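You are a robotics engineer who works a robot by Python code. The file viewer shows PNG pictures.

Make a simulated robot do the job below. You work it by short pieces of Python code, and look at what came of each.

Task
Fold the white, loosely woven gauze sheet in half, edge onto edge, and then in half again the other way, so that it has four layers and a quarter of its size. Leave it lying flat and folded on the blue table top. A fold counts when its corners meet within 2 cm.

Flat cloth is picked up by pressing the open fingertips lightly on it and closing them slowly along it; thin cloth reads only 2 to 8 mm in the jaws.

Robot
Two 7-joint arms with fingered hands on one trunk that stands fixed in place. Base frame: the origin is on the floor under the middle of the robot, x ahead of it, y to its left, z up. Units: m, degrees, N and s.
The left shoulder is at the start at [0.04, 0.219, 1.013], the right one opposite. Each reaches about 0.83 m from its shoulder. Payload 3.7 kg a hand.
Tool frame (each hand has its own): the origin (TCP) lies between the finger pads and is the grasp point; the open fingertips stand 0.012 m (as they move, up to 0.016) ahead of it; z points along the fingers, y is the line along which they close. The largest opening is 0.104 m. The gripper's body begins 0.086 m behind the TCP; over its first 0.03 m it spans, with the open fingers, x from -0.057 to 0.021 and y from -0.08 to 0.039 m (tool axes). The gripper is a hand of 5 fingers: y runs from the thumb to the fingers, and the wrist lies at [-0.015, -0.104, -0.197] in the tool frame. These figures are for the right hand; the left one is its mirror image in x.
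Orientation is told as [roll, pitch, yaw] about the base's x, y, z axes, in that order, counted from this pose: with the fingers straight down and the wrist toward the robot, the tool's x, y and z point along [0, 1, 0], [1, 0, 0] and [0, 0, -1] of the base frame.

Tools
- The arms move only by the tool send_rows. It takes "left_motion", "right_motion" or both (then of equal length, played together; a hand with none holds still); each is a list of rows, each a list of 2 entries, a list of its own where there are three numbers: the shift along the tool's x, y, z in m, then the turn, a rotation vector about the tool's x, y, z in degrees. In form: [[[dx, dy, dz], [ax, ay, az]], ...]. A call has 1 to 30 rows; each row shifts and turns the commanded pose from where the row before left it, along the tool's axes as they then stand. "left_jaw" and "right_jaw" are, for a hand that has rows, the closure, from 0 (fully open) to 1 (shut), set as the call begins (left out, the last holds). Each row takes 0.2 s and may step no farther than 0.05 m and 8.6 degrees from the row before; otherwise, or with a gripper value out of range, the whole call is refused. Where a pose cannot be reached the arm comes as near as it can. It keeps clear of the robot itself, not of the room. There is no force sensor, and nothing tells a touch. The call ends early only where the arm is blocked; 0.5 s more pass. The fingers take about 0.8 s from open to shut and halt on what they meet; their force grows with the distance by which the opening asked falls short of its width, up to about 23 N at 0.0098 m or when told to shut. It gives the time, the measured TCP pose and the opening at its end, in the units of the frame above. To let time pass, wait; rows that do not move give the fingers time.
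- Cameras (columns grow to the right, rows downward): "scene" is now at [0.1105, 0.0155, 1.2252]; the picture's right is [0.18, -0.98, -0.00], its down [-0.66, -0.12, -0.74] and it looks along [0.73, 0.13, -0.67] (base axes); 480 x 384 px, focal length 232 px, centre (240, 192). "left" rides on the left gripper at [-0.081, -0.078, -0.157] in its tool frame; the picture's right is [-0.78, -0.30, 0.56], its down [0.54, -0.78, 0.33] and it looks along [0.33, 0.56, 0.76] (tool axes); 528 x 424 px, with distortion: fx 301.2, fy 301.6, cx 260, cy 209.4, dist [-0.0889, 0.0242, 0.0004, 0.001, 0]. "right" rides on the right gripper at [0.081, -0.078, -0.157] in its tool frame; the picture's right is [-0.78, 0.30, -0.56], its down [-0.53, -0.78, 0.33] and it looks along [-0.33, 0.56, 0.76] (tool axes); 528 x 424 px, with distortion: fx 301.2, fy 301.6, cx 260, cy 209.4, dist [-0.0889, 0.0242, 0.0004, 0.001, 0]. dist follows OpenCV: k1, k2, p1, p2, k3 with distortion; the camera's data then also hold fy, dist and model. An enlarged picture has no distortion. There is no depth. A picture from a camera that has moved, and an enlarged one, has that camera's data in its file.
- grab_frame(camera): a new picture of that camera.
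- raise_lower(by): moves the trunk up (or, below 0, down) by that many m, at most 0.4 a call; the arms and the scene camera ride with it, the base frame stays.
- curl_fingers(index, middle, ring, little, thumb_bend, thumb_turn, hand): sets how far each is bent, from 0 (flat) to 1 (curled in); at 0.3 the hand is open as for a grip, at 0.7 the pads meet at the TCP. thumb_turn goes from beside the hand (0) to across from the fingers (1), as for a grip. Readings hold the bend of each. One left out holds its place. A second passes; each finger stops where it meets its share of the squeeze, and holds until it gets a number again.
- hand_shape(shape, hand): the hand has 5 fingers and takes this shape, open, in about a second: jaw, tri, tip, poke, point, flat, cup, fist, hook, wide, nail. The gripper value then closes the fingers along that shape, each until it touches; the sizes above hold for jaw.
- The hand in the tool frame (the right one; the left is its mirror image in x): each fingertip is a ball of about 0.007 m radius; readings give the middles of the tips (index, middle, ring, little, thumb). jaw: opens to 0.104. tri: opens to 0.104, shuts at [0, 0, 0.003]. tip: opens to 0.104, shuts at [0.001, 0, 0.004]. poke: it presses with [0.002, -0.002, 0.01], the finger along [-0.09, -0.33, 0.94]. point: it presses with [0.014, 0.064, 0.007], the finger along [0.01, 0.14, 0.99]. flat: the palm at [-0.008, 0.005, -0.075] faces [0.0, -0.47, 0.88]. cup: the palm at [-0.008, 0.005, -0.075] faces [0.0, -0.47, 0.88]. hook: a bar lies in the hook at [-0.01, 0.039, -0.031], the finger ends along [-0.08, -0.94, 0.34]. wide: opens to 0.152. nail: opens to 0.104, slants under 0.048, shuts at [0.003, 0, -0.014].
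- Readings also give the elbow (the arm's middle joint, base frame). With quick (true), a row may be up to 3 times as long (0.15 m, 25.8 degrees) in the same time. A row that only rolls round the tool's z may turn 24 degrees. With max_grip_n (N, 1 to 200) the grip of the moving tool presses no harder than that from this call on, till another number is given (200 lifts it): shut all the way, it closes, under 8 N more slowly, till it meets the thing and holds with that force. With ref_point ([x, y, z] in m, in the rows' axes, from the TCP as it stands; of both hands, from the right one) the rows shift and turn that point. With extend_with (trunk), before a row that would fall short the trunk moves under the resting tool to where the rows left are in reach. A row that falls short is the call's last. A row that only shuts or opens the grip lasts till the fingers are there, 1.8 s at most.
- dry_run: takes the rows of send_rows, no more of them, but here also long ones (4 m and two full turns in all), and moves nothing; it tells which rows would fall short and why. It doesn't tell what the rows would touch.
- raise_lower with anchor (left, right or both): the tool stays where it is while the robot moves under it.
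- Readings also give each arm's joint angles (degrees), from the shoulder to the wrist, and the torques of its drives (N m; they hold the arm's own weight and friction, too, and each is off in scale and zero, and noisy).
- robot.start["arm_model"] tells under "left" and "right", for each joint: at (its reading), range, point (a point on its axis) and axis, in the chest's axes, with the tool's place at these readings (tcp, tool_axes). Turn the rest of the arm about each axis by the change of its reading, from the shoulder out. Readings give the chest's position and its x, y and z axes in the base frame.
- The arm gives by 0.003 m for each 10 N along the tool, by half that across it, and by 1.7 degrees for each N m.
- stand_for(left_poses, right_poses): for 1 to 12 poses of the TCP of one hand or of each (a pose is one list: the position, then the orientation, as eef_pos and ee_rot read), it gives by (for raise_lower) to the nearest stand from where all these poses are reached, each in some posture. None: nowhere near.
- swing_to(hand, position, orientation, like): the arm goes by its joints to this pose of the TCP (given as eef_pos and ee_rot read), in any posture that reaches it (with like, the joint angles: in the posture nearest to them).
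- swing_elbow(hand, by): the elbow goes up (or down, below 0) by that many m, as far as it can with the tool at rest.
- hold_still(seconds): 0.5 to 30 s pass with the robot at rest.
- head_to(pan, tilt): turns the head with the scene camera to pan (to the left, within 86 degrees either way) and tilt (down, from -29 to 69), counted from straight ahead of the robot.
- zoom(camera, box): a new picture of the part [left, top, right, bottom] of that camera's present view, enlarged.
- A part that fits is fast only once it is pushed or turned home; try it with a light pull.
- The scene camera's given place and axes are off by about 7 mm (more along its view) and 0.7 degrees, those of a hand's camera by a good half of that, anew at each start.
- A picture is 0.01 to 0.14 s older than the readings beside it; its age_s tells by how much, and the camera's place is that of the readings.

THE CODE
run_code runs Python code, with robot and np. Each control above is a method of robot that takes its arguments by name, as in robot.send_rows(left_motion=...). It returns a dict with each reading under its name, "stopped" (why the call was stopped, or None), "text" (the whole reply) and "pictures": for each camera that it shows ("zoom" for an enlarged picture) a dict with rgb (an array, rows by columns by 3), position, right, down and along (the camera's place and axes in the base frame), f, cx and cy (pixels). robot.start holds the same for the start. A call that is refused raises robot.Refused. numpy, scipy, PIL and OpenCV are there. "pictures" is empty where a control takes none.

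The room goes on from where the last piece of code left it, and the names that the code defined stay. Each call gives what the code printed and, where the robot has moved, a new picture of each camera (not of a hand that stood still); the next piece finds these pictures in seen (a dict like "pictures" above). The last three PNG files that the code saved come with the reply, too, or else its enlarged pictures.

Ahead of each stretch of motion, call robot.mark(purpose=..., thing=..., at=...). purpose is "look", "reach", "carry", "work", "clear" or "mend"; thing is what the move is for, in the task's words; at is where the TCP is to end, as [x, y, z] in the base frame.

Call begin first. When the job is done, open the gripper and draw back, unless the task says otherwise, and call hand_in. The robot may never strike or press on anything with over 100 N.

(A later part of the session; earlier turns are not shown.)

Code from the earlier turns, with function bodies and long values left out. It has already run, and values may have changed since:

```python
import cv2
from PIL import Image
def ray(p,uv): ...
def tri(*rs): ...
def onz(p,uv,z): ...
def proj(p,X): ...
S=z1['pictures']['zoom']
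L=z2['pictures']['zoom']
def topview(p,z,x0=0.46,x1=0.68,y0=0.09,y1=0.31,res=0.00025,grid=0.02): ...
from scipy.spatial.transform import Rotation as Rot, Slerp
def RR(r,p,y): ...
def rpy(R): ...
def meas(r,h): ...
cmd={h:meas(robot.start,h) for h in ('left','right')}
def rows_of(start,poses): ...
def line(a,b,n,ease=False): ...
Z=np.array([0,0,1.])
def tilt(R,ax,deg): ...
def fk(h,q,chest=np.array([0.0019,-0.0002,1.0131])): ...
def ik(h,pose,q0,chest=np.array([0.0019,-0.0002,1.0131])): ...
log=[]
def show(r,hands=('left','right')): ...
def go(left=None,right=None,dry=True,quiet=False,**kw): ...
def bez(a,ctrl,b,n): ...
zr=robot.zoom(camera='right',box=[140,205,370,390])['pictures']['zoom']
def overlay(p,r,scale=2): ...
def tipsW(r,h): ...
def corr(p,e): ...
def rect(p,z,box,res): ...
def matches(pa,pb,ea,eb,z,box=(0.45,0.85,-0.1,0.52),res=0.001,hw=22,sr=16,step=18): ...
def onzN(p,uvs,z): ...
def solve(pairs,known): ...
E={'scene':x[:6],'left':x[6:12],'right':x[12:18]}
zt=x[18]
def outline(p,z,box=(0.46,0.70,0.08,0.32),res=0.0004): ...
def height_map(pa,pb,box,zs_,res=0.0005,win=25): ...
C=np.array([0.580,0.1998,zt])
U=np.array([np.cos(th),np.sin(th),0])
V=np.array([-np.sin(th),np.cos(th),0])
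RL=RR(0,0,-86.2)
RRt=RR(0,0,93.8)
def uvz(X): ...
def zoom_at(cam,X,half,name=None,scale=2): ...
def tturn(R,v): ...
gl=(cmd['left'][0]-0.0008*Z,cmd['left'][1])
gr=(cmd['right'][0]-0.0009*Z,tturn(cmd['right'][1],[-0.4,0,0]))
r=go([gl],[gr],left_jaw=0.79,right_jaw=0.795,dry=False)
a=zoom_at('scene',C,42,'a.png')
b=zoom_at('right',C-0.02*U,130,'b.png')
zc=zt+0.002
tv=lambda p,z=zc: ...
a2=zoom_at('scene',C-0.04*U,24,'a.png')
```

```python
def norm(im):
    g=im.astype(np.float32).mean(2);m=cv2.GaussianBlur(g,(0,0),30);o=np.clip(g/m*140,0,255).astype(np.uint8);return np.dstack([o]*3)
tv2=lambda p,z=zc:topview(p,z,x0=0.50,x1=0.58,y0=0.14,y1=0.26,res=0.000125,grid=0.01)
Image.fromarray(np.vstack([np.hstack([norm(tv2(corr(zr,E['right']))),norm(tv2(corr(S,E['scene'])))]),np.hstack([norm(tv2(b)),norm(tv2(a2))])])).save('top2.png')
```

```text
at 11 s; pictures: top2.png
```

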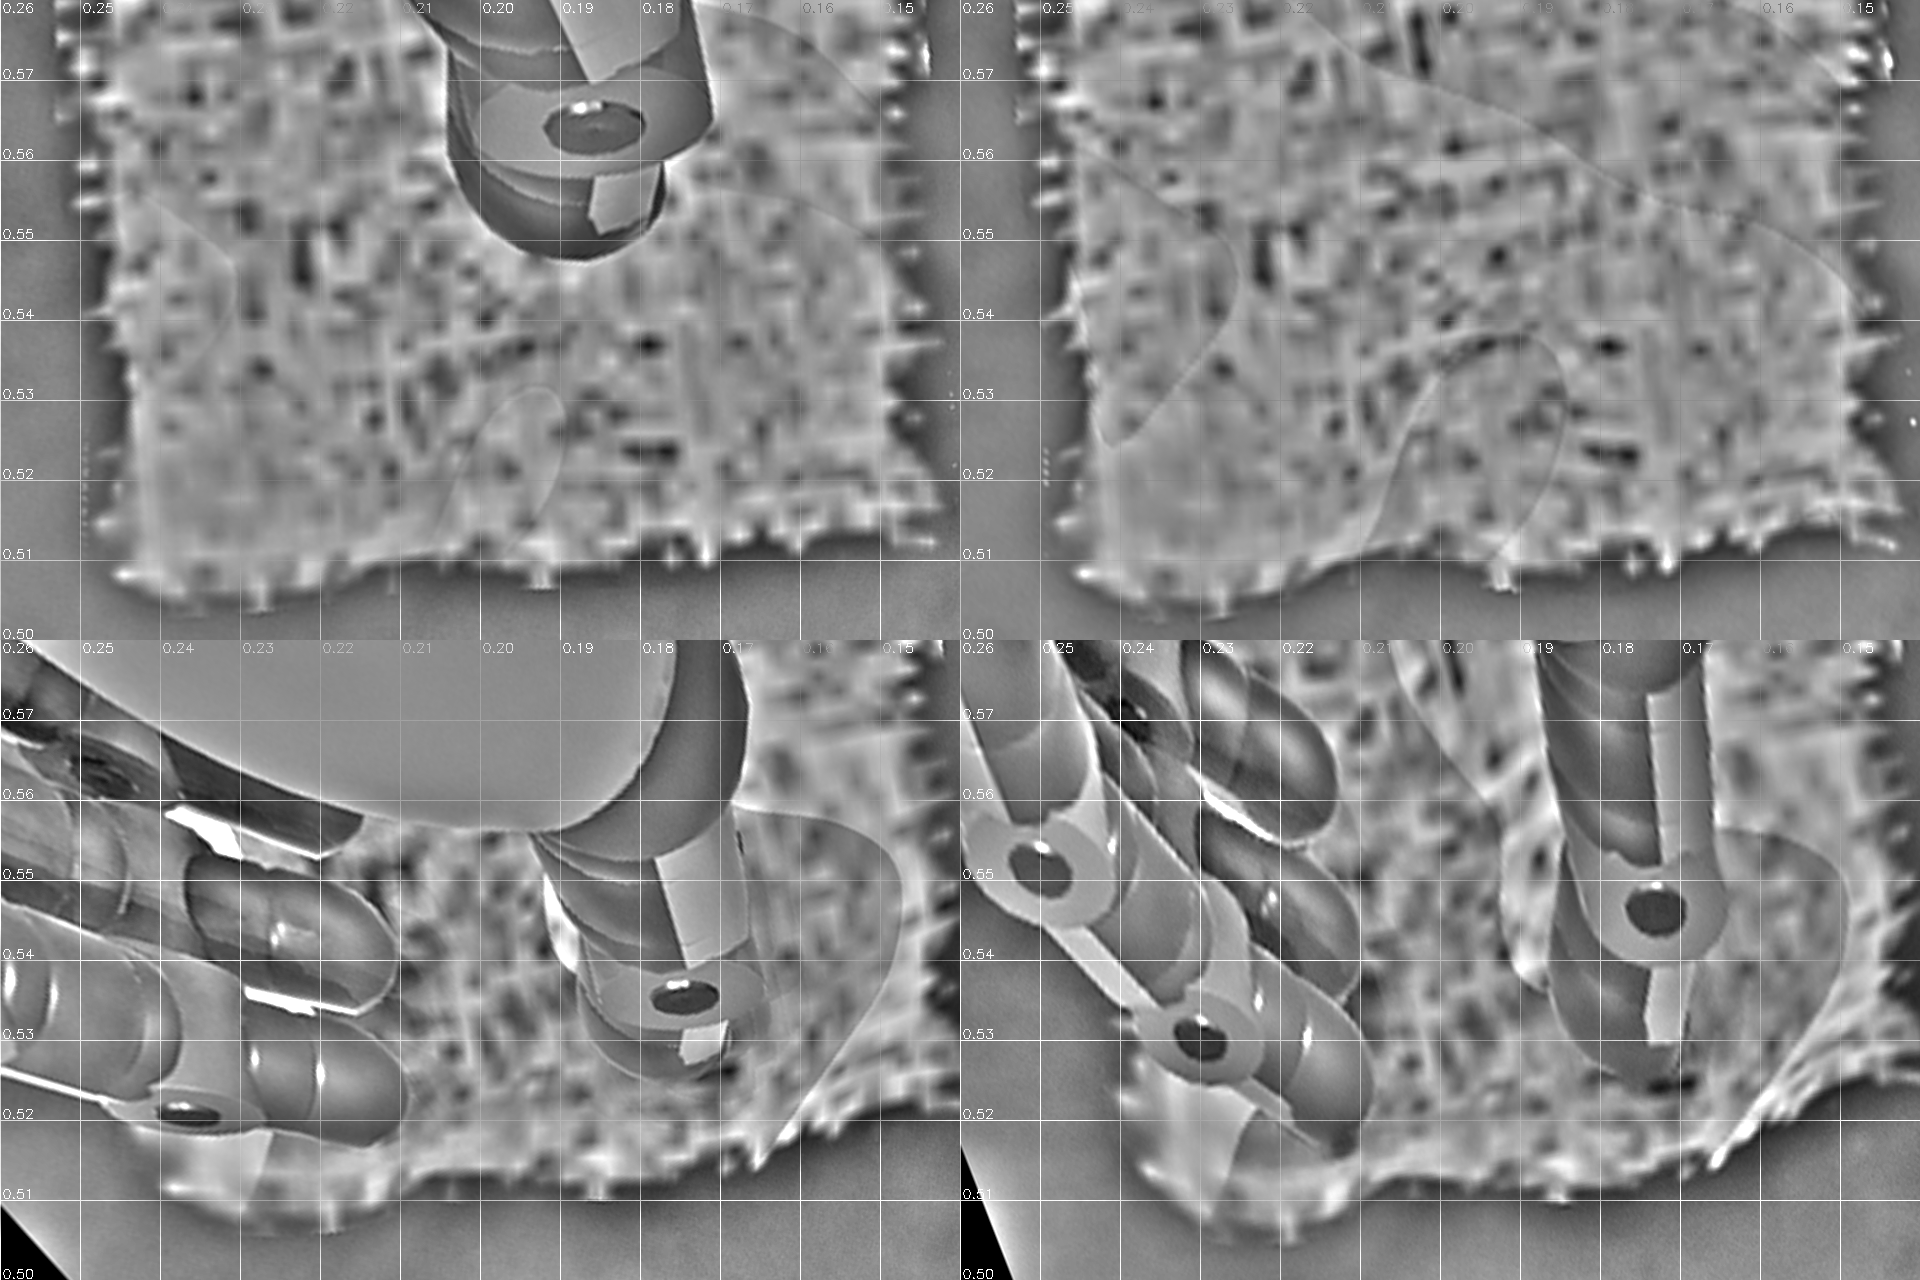

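```python
g=robot.grab_frame(camera='right');print(g.keys());print(g['text'])
print(log[-1]['text'])
d=robot.dry_run(left_motion=[[[0,0,0],[0,0,0]]],right_motion=[[[0,0,0],[0,0,0]]]);print(d['text'])
a=zoom_at('scene',C,42,'a.png');c=zoom_at('left',C+0.04*U,130,'c.png')
```

```text
dict_keys(['stopped', 'text', 'taken', 'pictures'])
taken
time_s: 10.0
left_eef_pos: [0.627, 0.2013, 0.7615]
left_ee_rot: [0.0, -1.3, -86.1]
left_gripper_width: 0.0184
left_shape: jaw
left_bend: [0.65, 0.64, 0.67, 0.67, 0.64, 1.0]
left_fingertips: [[-0.0069, 0.0137, 0.0026], [0.0111, 0.0159, 0.0026], [0.0267, 0.0111, 0.0003], [0.0413, 0.0139, -0.0121], [0.0004, -0.012, 0.0024]]
left_joint angles: [76.6, 19.5, -52.5, 28.0, 92.9, -88.1, -82.5]
left_joint torques: [14.47, 0.64, 0.68, 3.68, -0.11, -0.05, -0.09]
left_elbow: [0.3379, 0.3122, 0.9557]
right_eef_pos: [0.5274, 0.1955, 0.7614]
right_ee_rot: [0.0, -1.4, 93.9]
right_gripper_width: 0.0181
right_shape: jaw
right_bend: [0.67, 0.65, 0.67, 0.67, 0.64, 1.0]
right_fingertips: [[0.0056, 0.0124, 0.0023], [-0.0111, 0.0138, 0.003], [-0.0265, 0.0104, -0.0004], [-0.042, 0.0132, -0.0129], [-0.0001, -0.0093, 0.0002]]
right_joint angles: [80.7, -15.2, -79.8, 33.3, 104.4, -63.8, -53.5]
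right_joint torques: [16.72, -1.57, 3.59, 1.8, 0.49, 0.46, -0.09]
right_elbow: [0.3367, -0.119, 0.9648]
left joints allow a turn about the tool's z of: [0.0, -100.0]
right joints allow a turn about the tool's z of: [100.0, 0.0]
trunk travel left (down, up): [-0.25, 0.221]
chest position: [0.0035, 0.0005, 1.0115]
chest axes: [[1.0, -0.0001, -0.0025], [0.0001, 1.0, -0.0013], [0.0025, 0.0013, 1.0]]
head pan, tilt: [10.2, 42.0]
every row is in reach
left fingertips at the last pose, as now bent (base frame): [[0.622, 0.189, 0.757], [0.639, 0.188, 0.758], [0.655, 0.195, 0.761], [0.67, 0.194, 0.773], [0.626, 0.217, 0.758]]
right fingertips at the last pose, as now bent (base frame): [[0.522, 0.213, 0.758], [0.539, 0.215, 0.758], [0.555, 0.216, 0.762], [0.57, 0.219, 0.774], [0.531, 0.175, 0.759]]
at 11 s; pictures: scene, a.png, c.png
```

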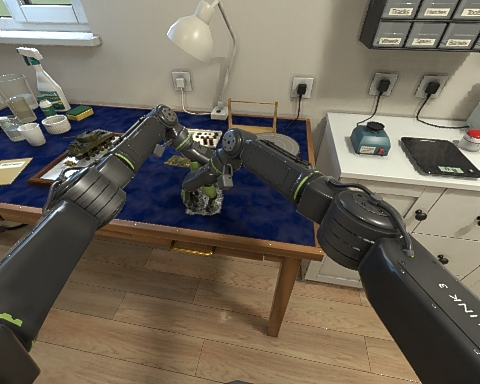

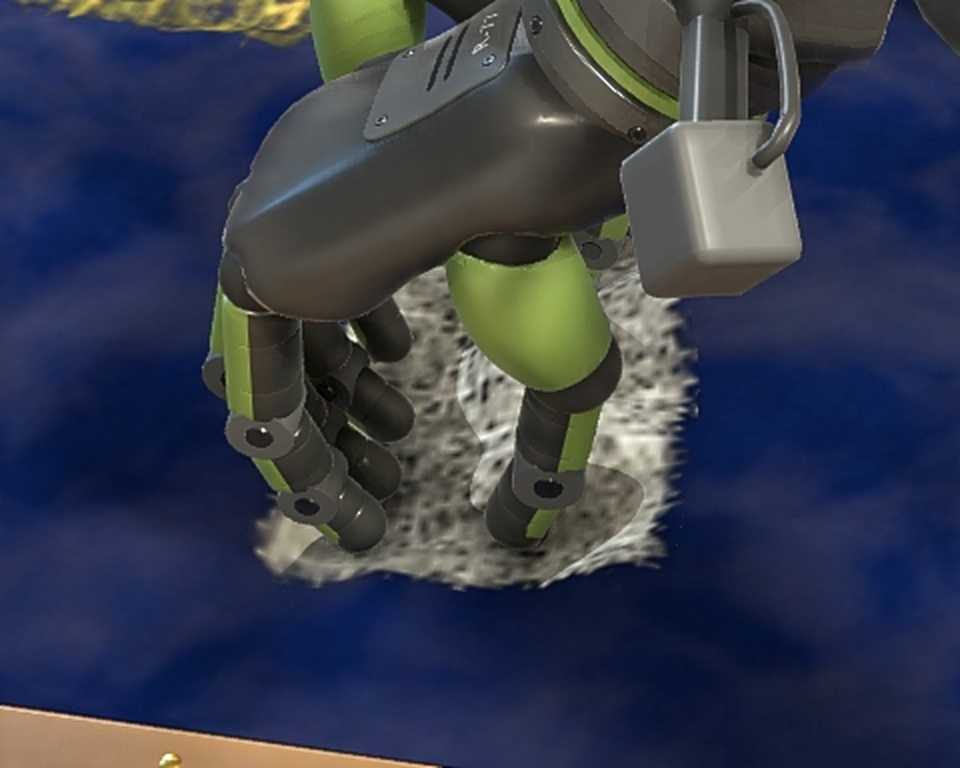

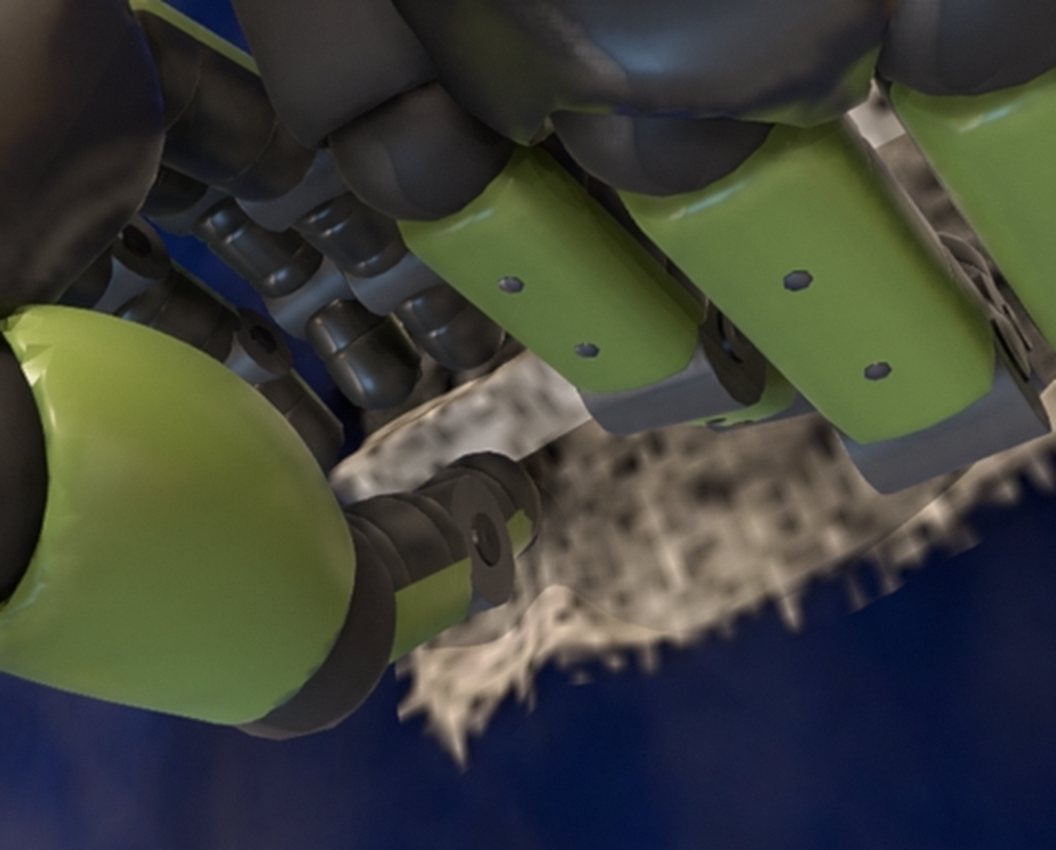

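```python
Image.fromarray(np.hstack([tv(c),tv(corr(L,E['left']))])).save('top.png')
robot.mark(purpose='mend',thing='gauze sheet',at=(cmd['left'][0]+0.016*Z).round(3).tolist())
gr0=cmd['right'];gl0=cmd['left']
r=go([gl0]*4,line(gr0,(gr0[0]+0.011*Z,gr0[1]),2)+[(gr0[0]+0.011*Z,gr0[1])]*2,left_jaw=1.0,max_grip_n=10)
r=go(line(gl0,(gl0[0]+0.016*Z,gl0[1]),4),[cmd['right']]*4,right_jaw=0.62)
def look(ca=None,half=42):
    global a,b,c
    ca=C if ca is None else ca
    a=zoom_at('scene',ca,half,'a.png');b=zoom_at('right',ca-0.02*U,130,'b.png');c=zoom_at('left',ca+0.04*U,130,'c.png')
look()
```

```text
t 12.7 stopped None
left pos [0.6277 0.2034 0.7607] err mm [-1.7  0.1  0.4] rot [0.0, -1.2, -86.1] w 0.0127 bend [0.7, 0.69, 0.69, 0.69, 0.66, 1.0]
   tips tool [[-0.0065, 0.008, 0.0016], [0.0106, 0.011, 0.0026], [0.027, 0.0087, -0.0006], [-0.0009, -0.0042, 0.0002]] tip z [0.7593 0.7583 0.7615 0.7729 0.7604]
   q [76.6, 19.6, -52.6, 28.1, 92.8, -88.0, -82.5] tau [15.2, -0.53, 0.99, 3.48, 0.24, -0.21, -0.05]
right pos [0.5287 0.197  0.7741] err mm [0.5 2.4 3.9] rot [0.1, -1.4, 93.9] w 0.0218 bend [0.62, 0.62, 0.62, 0.62, 0.61, 1.0]
   tips tool [[0.0058, 0.0172, 0.0034], [-0.0109, 0.0174, 0.004], [-0.0268, 0.0175, 0.0003], [-0.0001, -0.0196, 0.0031]] tip z [0.7711 0.7705 0.7742 0.7863 0.7705]
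   q [81.8, -15.5, -79.1, 33.0, 104.5, -64.8, -53.0] tau [16.51, -1.48, 3.49, 1.87, 0.5, 0.45, -0.07]
t 14.6 stopped None
left pos [0.6281 0.2028 0.777 ] err mm [-1.3 -0.5  0.7] rot [-0.2, -1.0, -86.2] w 0.0072 bend [0.7, 0.7, 0.7, 0.7, 0.68, 1.0]
   tips tool [[-0.0064, 0.0095, 0.0035], [0.0113, 0.0082, 0.0037], [0.0271, 0.0066, 0.0001], [-0.0001, -0.0039, -0.0004]] tip z [0.7737 0.7734 0.7769 0.7893 0.7773]
   q [78.2, 19.5, -52.2, 27.8, 92.6, -89.6, -81.7] tau [16.16, -0.67, 1.66, 3.98, 0.5, -0.02, -0.08]
right pos [0.5288 0.1969 0.774 ] err mm [0.6 2.3 3.8] rot [0.0, -1.4, 93.9] w 0.0383 bend [0.55, 0.55, 0.54, 0.55, 0.55, 1.0]
   tips tool [[0.0062, 0.0267, 0.0035], [-0.0112, 0.0265, 0.004], [-0.0272, 0.0284, -0.0005], [0.0001, -0.0271, 0.0034]] tip z [0.7712 0.7706 0.7752 0.7868 0.7699]
   q [81.8, -15.4, -79.1, 33.1, 104.5, -64.8, -52.9] tau [16.81, -1.93, 3.66, 1.58, 0.52, 0.43, -0.11]
at 17 s; pictures: scene, right, left, a.png, b.png, c.png
```

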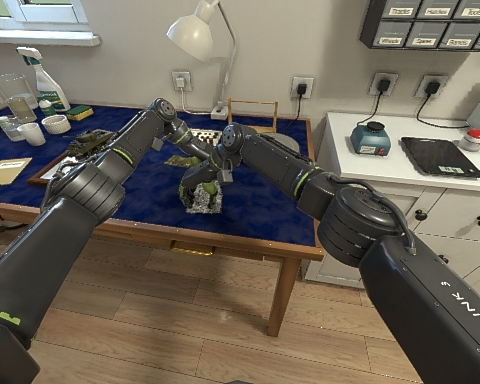

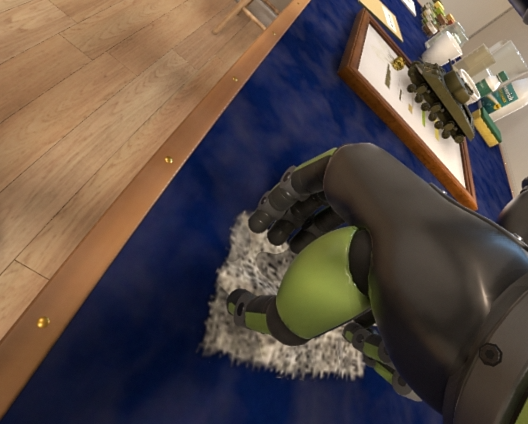

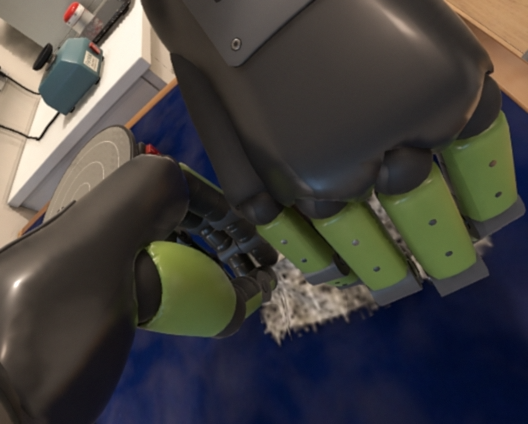

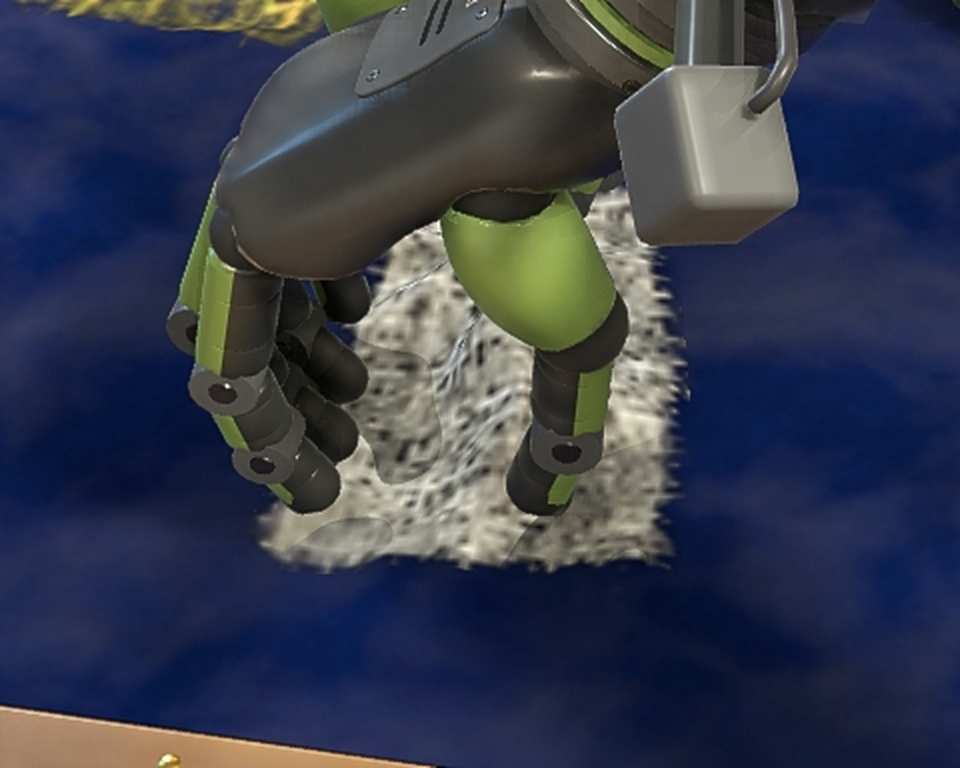

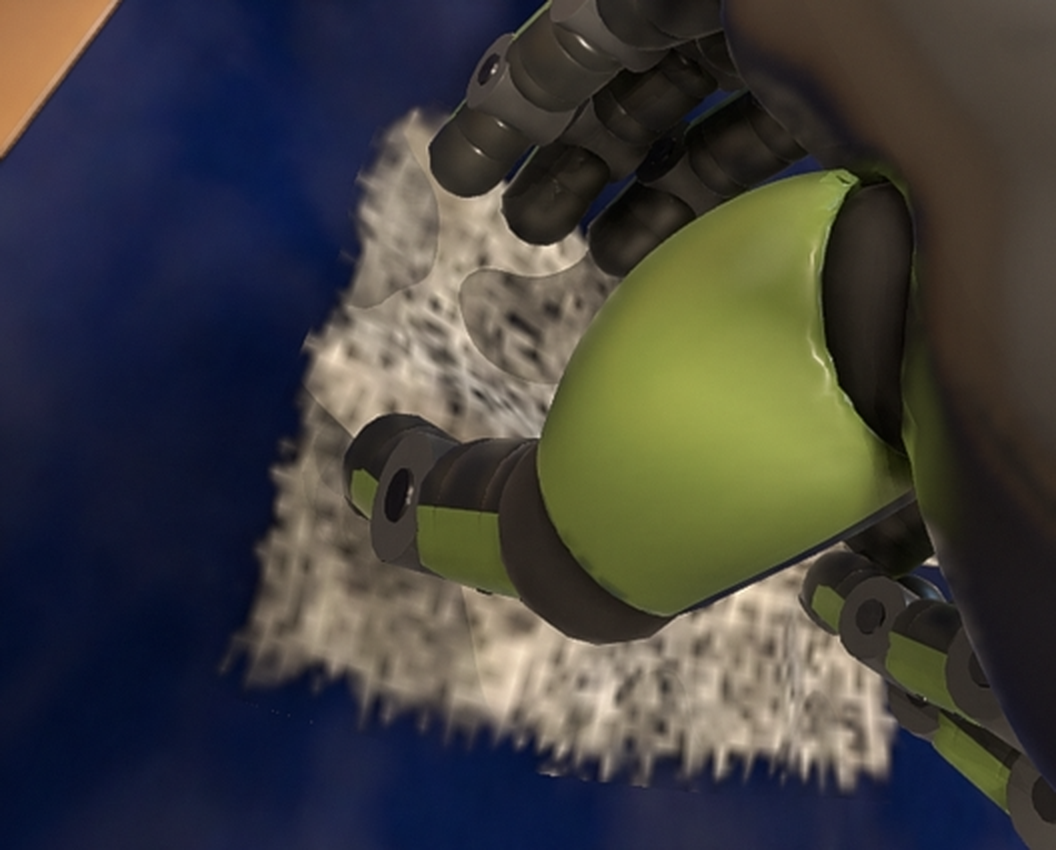

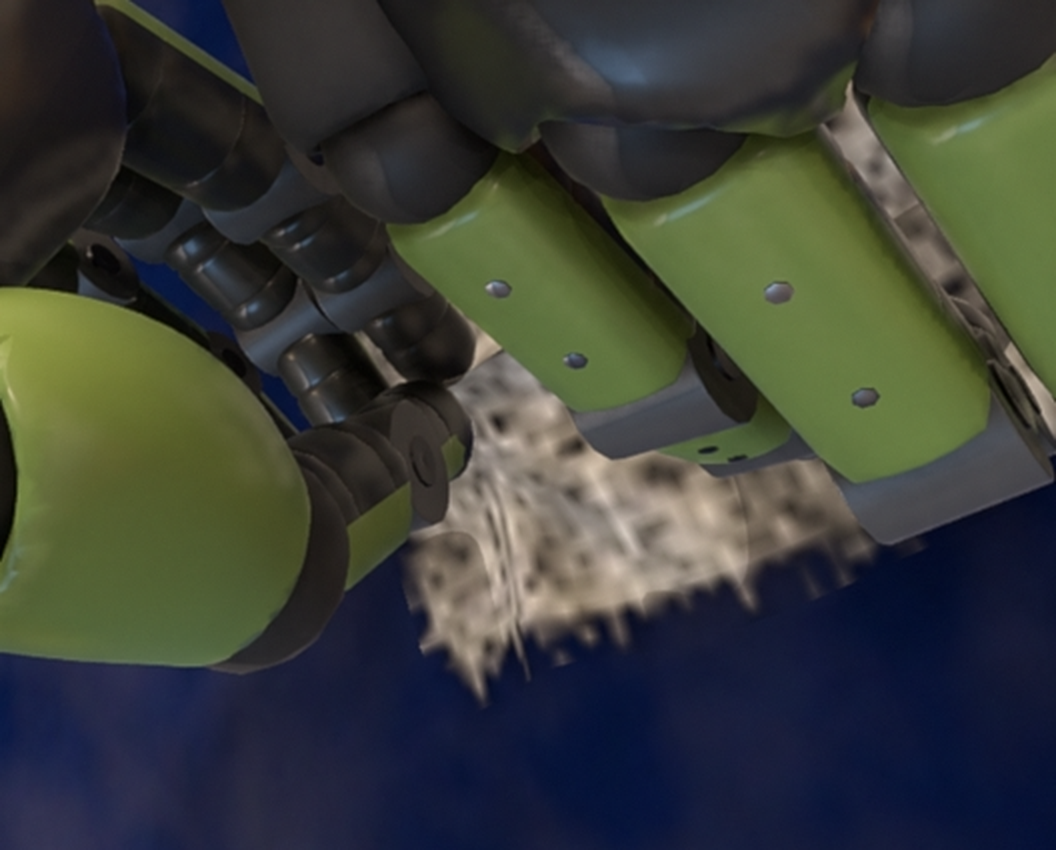

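```python
Image.fromarray(np.hstack([tv(a),tv(b),tv(c)])).save('top.png')
Image.fromarray(np.vstack([np.hstack([norm(tv2(corr(zr,E['right']))),norm(tv2(corr(S,E['scene'])))]),np.hstack([norm(tv2(b)),norm(tv2(a))])])).save('top2.png')
H,Q,xs,ys=height_map(a,b,(0.505,0.60,0.13,0.25),np.arange(0.749,0.785,0.0005),win=19)
np.set_printoptions(linewidth=200)
print(ys[5::12].round(3))
for i in range(5,len(xs),12): print(round(xs[i],3),np.where(Q>0.6,((H-zt)*1000).round(0),np.nan)[i,5::12])
```

```text
[0.248 0.242 0.236 0.229 0.223 0.217 0.211 0.205 0.199 0.193 0.187 0.181 0.175 0.169 0.163 0.157 0.151 0.145 0.139 0.133]
0.598 [12. 11. nan  8. nan nan nan nan 34. nan nan nan nan nan nan  7.  5.  4. nan nan]
0.592 [10.  9. nan nan nan nan nan nan nan nan nan nan nan nan nan  8.  6.  5. nan nan]
0.586 [nan nan nan nan nan nan 30. nan nan nan nan nan nan  4.  6.  8.  7.  6. nan nan]
0.58 [nan nan nan nan nan nan nan nan nan nan nan nan nan  9. 10.  9.  7.  6. 19. nan]
0.574 [17. 19. nan nan nan nan nan nan nan nan nan nan nan 10. 12. 11.  7.  6.  4. nan]
0.568 [19.  4. nan nan nan nan nan nan nan nan nan nan nan nan 19.  9.  7.  6.  4. -0.]
0.562 [nan nan nan nan nan  2.  1. -1. nan nan nan nan  9. nan 31. 31.  4.  4.  3.  3.]
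0.556 [nan nan nan nan 19.  0.  2.  3.  6.  8. nan nan nan nan 29. 33.  3.  3.  3. 26.]
0.55 [nan nan nan 30. 25.  6.  3.  4.  6. nan nan nan nan nan nan  3.  3.  3.  3. 30.]
0.544 [10. nan nan  7. nan  7. nan nan nan nan 12. nan nan -1. nan  2.  3.  3.  3.  4.]
0.538 [11. nan nan nan 17. 17. nan nan  6.  8. 12. 15. 17. nan nan  3.  4.  4.  3.  2.]
0.532 [12. nan nan nan nan 20.  4.  5.  5.  8.  9. 18. 19. 28.  3.  3.  4.  5.  4.  3.]
0.526 [nan nan nan nan nan  3.  4.  6.  6.  7.  9.  8. 21.  3.  3.  4.  5.  5.  5.  4.]
0.52 [nan nan nan nan 18.  1.  3.  5.  5.  6.  8.  7.  5.  4.  3.  4.  5.  5.  4.  4.]
0.514 [nan  4.  5.  4.  3.  2.  3.  5.  5.  5.  7.  7.  5.  3.  3.  5.  6.  2.  2.  3.]
0.508 [6. 4. 5. 3. 2. 2. 2. 5. 6. 8. 6. 7. 9. 2. 2. 2. 2. 2. 1. 1.]
at 17 s; pictures: top2.png
```

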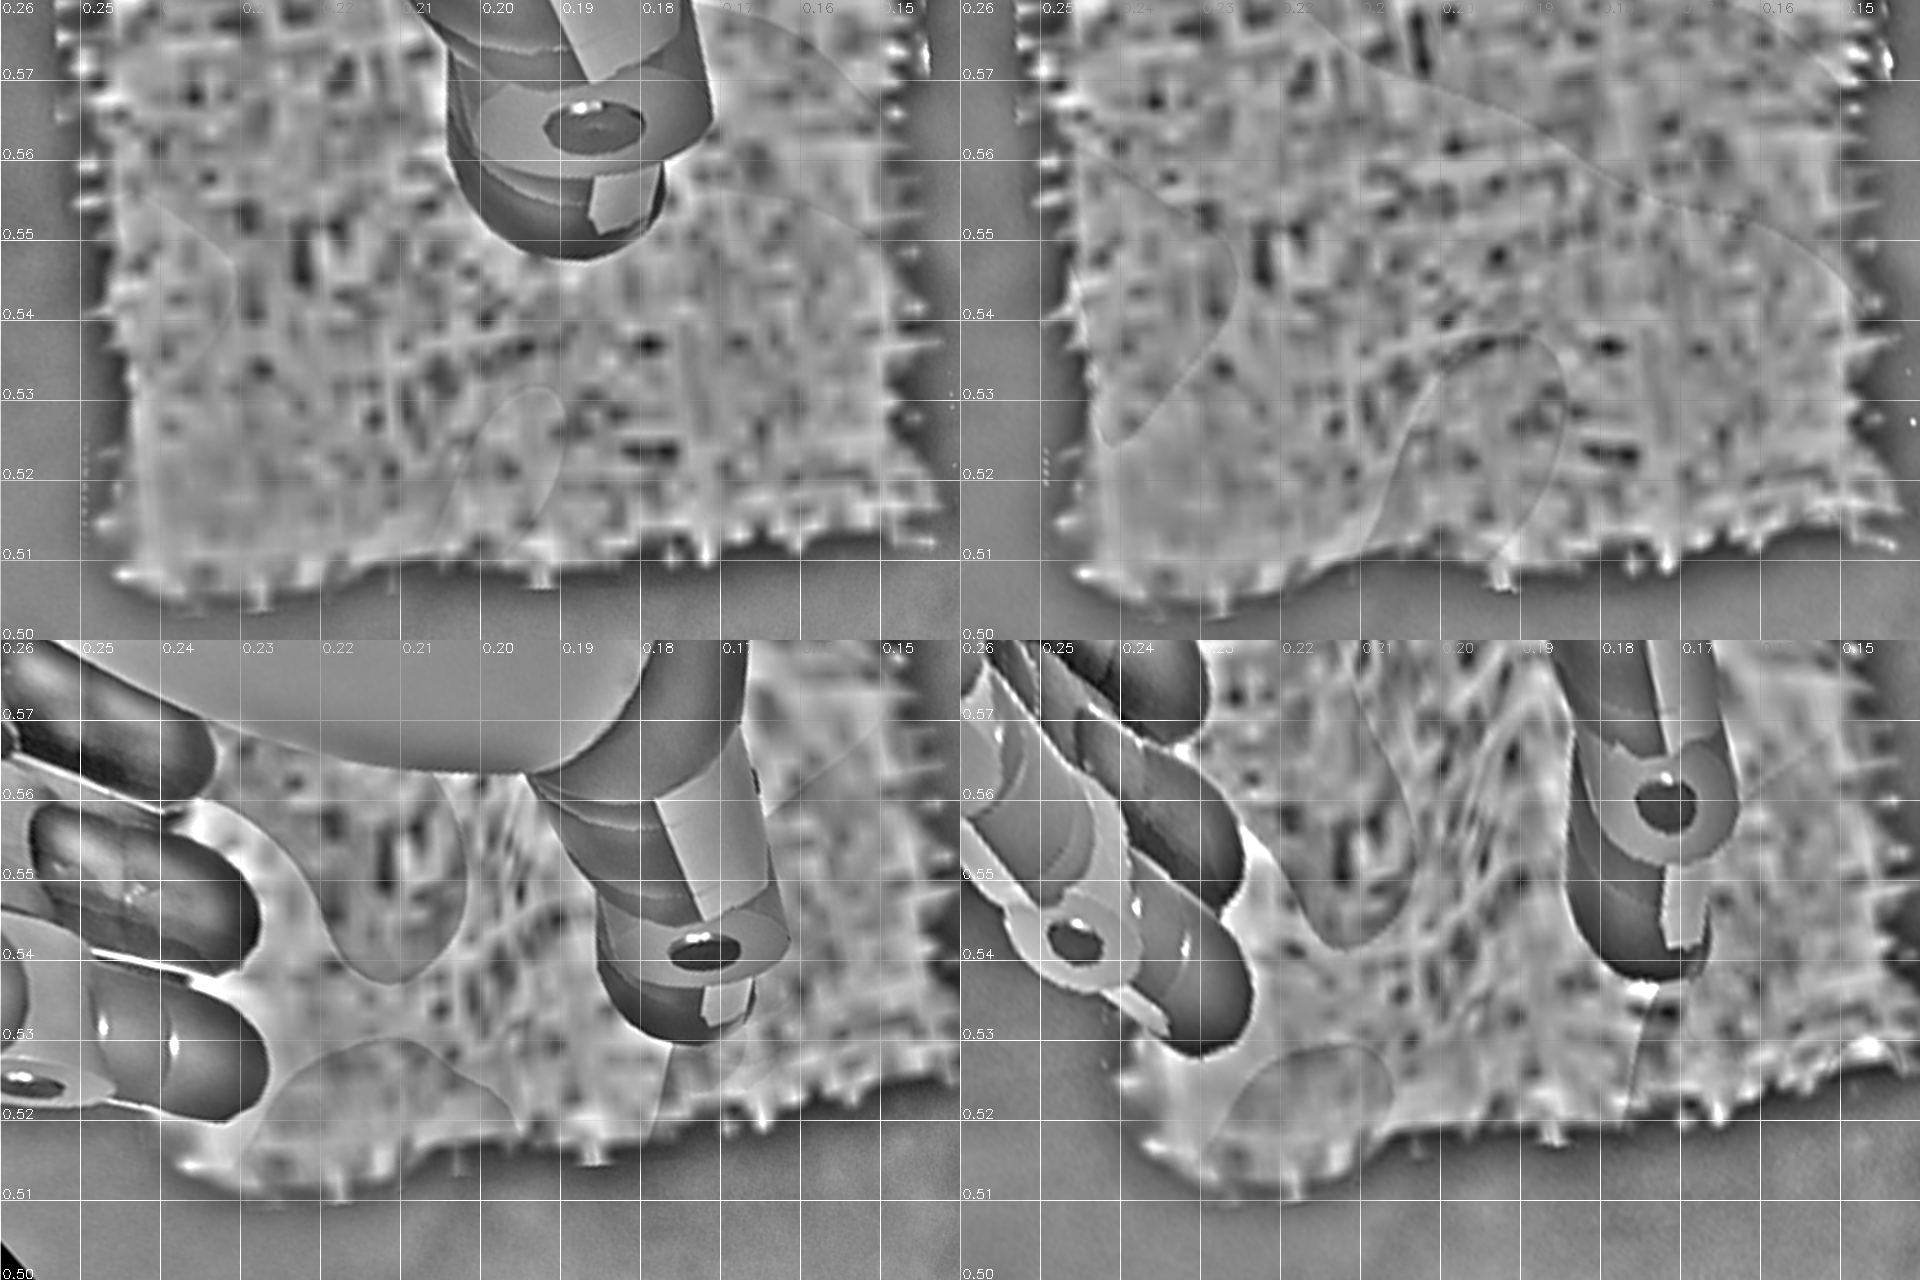

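```python
cmd['right']=meas(log[-1],'right')
Rr=tturn(RR(0,0,96.5),[-1.0,0,0])
gr=(np.array([0.5335,0.1880,0.7600]),Rr)
robot.mark(purpose='reach',thing='gauze sheet',at=gr[0].round(3).tolist())
r=go(None,bez(cmd['right'],[gr[0]+0.013*Z,gr[0]+0.006*Z],gr,5))
print(tipsW(r,'right'))
a=zoom_at('scene',C,42,'a.png');b=zoom_at('right',C-0.02*U,130,'b.png')
```

```text
t 18.8 stopped None
right pos [0.5345 0.1882 0.7622] err mm [1.  0.2 2.2] rot [-0.3, -1.3, 96.3] w 0.0392 bend [0.55, 0.55, 0.54, 0.55, 0.55, 1.0]
   tips tool [[0.0062, 0.0267, 0.0035], [-0.0112, 0.0265, 0.004], [-0.0272, 0.0284, -0.0005], [0.0001, -0.0271, 0.0034]] tip z [0.7593 0.7589 0.7635 0.7752 0.7582]
   q [80.8, -16.3, -78.1, 29.1, 104.9, -66.6, -58.7] tau [14.21, -1.76, 2.2, 1.07, 0.07, 0.29, -0.23]
[[0.5254 0.2141 0.7593]
 [0.5427 0.2159 0.7589]
 [0.5584 0.2194 0.7635]
 [0.5727 0.2214 0.7752]
 [0.5374 0.1613 0.7582]]
at 19 s; pictures: scene, right, a.png, b.png
```

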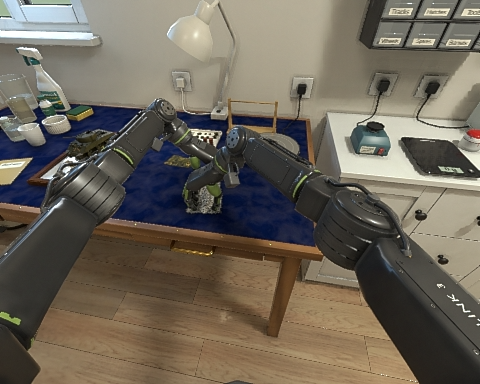

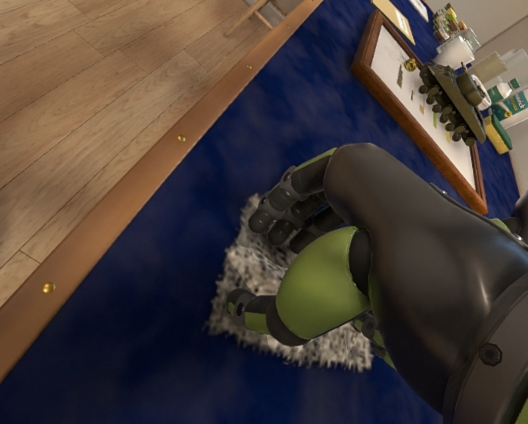

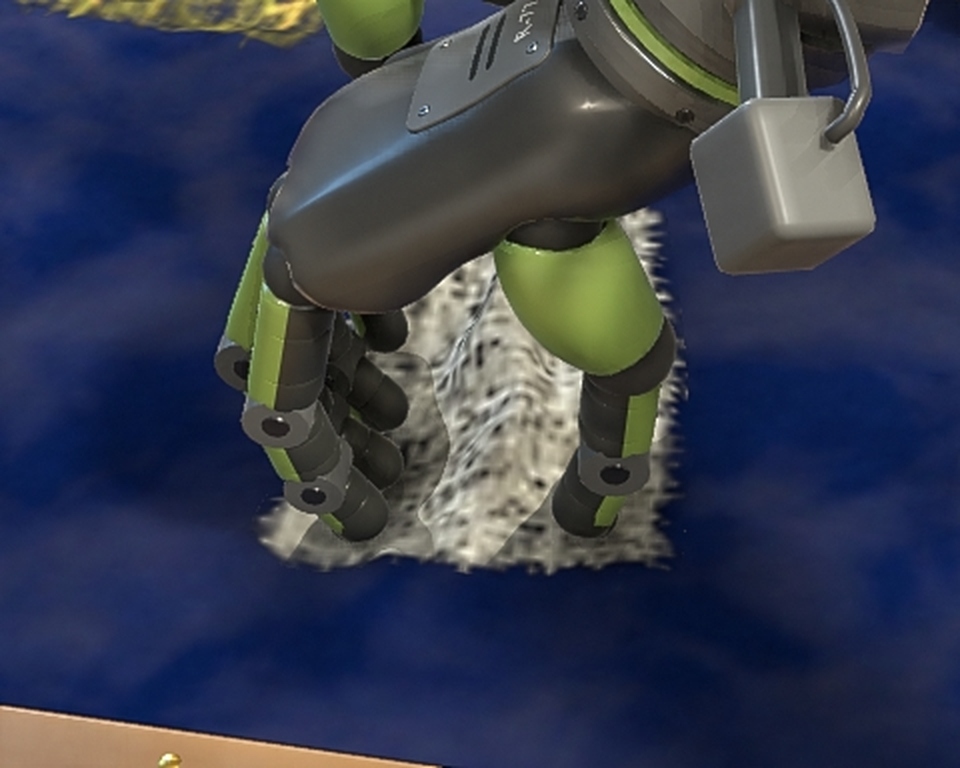

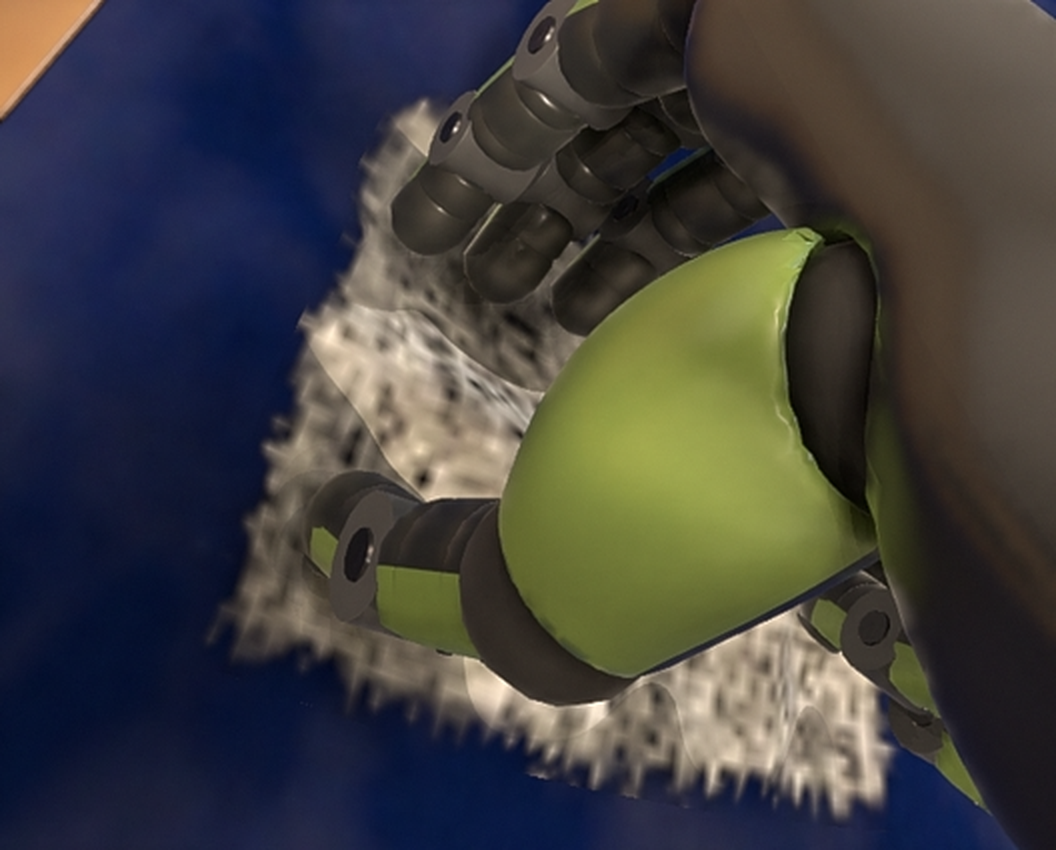

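```python
robot.mark(purpose='work',thing='gauze sheet',at=cmd['right'][0].round(3).tolist())
r=go(None,[cmd['right']]*6,right_jaw=1.0,max_grip_n=7)
look()
```

```text
t 20.7 stopped None
right pos [0.534  0.1858 0.7628] err mm [ 0.5 -2.2  2.8] rot [-0.2, -0.9, 96.3] w 0.0001 bend [0.71, 0.72, 0.72, 0.71, 0.7, 1.0]
   tips tool [[0.0062, 0.0013, 0.0024], [-0.0105, -0.0003, 0.0046], [-0.0281, 0.0004, 0.0003], [0.0, -0.013, 0.0038]] tip z [0.7604 0.7582 0.7626 0.7749 0.7588]
   q [81.1, -16.5, -78.2, 28.6, 104.8, -67.0, -58.7] tau [12.51, -3.18, 2.13, 2.2, 0.34, 0.58, -0.17]
at 22 s; pictures: scene, right, a.png, b.png, c.png
```

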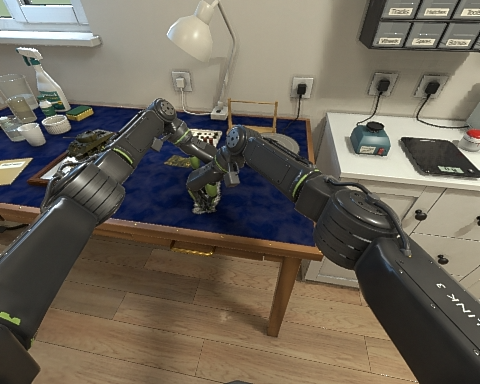

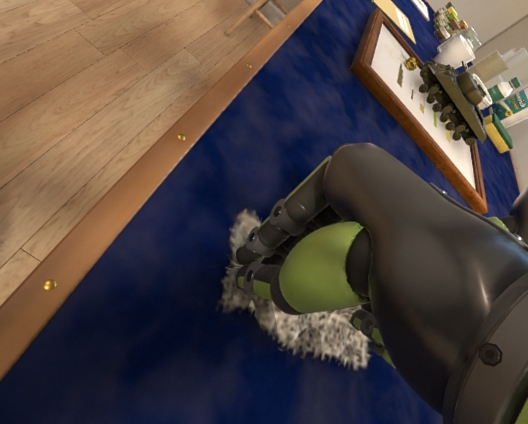

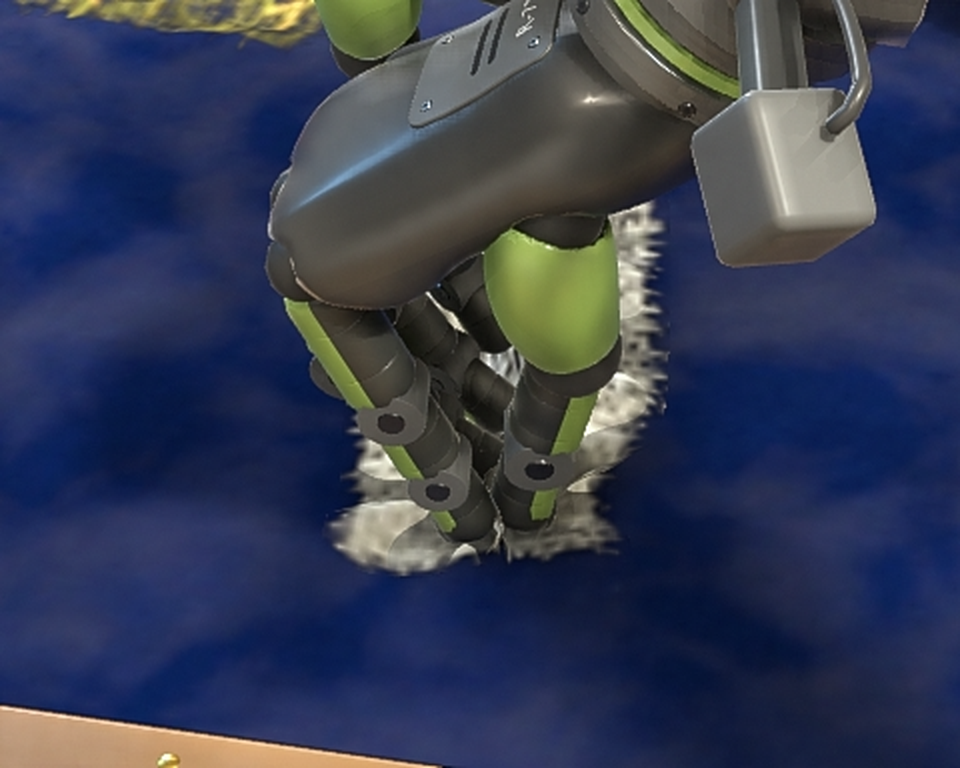

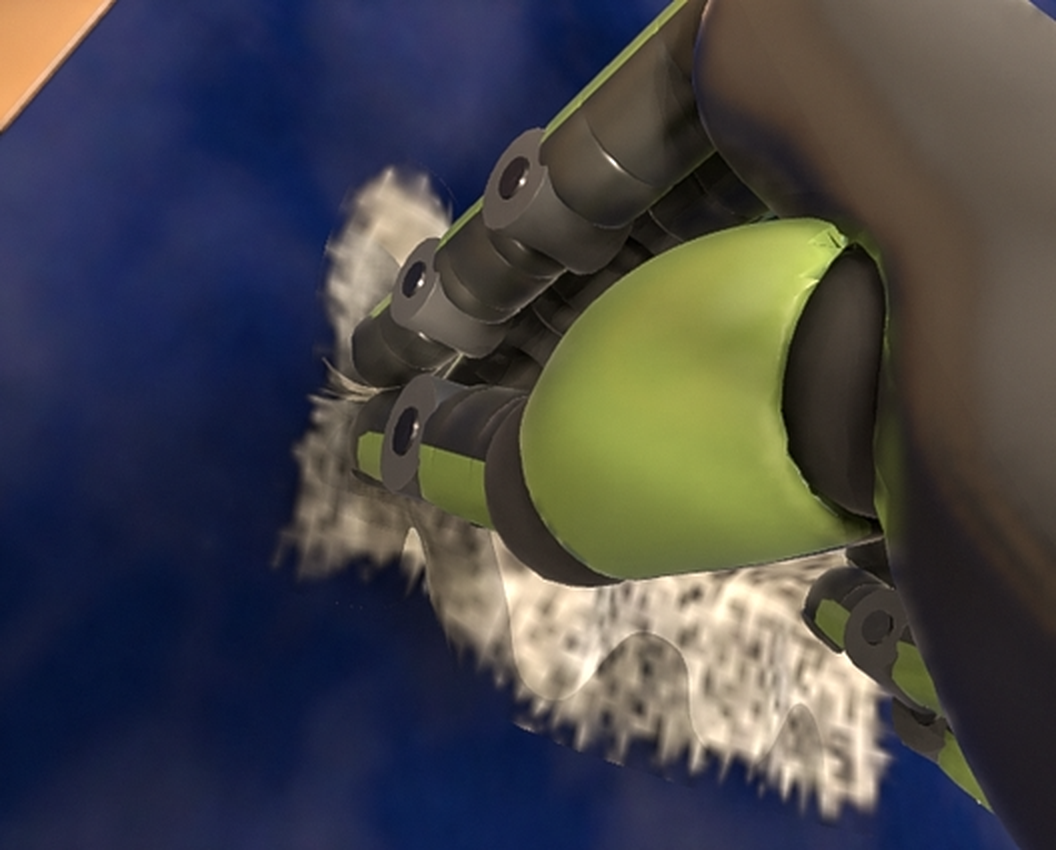

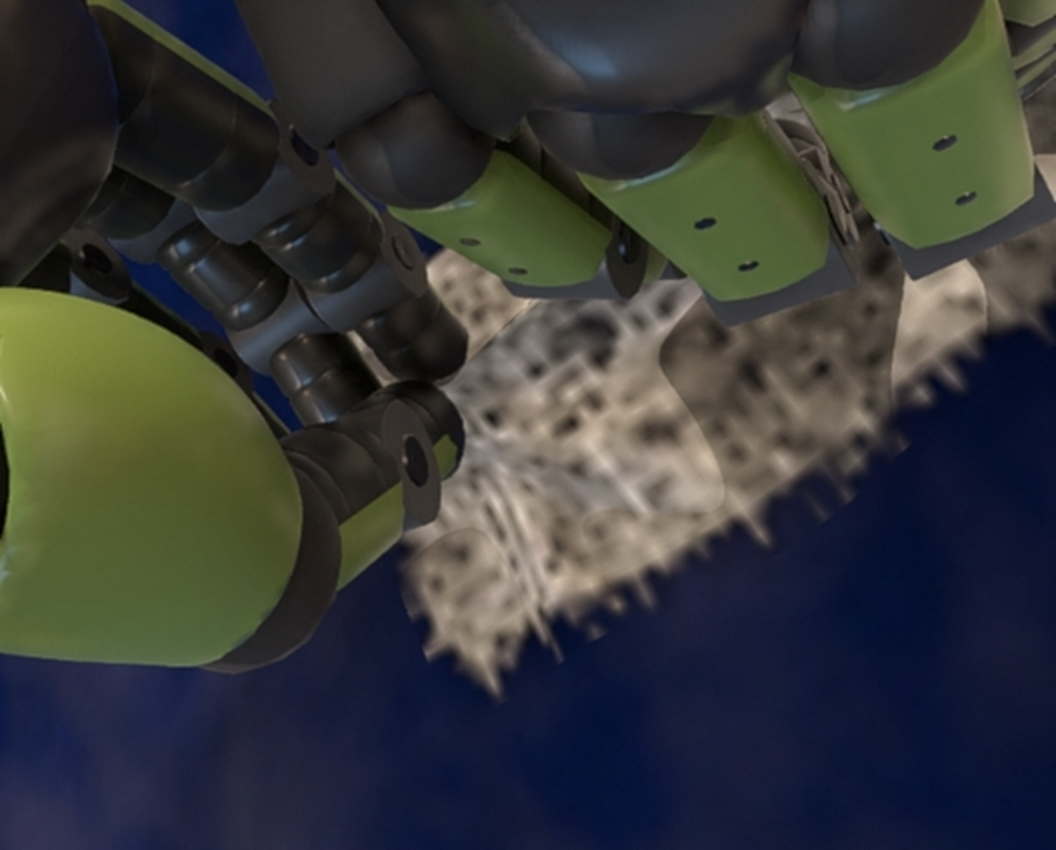

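```python
Image.fromarray(np.hstack([tv(a),tv(b),tv(c)])).save('top.png')
print(tipsW(r,'right'))
print('NL',tri(ray(a,(332/2,530/2)),ray(b,(390/2,168/2))))
print('NR',tri(ray(a,(620/2,548/2)),ray(b,(276/2,560/2))))
Pn=np.array([0.527,0.18,0.757])
b2=zoom_at('right',Pn,50,'b.png');a2=zoom_at('scene',Pn,20,'a.png')
```

```text
[[0.5277 0.1865 0.7604]
 [0.5445 0.1867 0.7582]
 [0.5619 0.1893 0.7626]
 [0.5766 0.1954 0.7749]
 [0.5354 0.1729 0.7588]]
NL (array([0.5121, 0.2141, 0.7642]), [np.float64(0.0017205916312014685), np.float64(0.0017205916312014464)])
NR (array([0.5274, 0.1499, 0.7558]), [np.float64(0.0006694992270663697), np.float64(0.0006694992270663924)])
at 22 s; pictures: b.png, a.png
```

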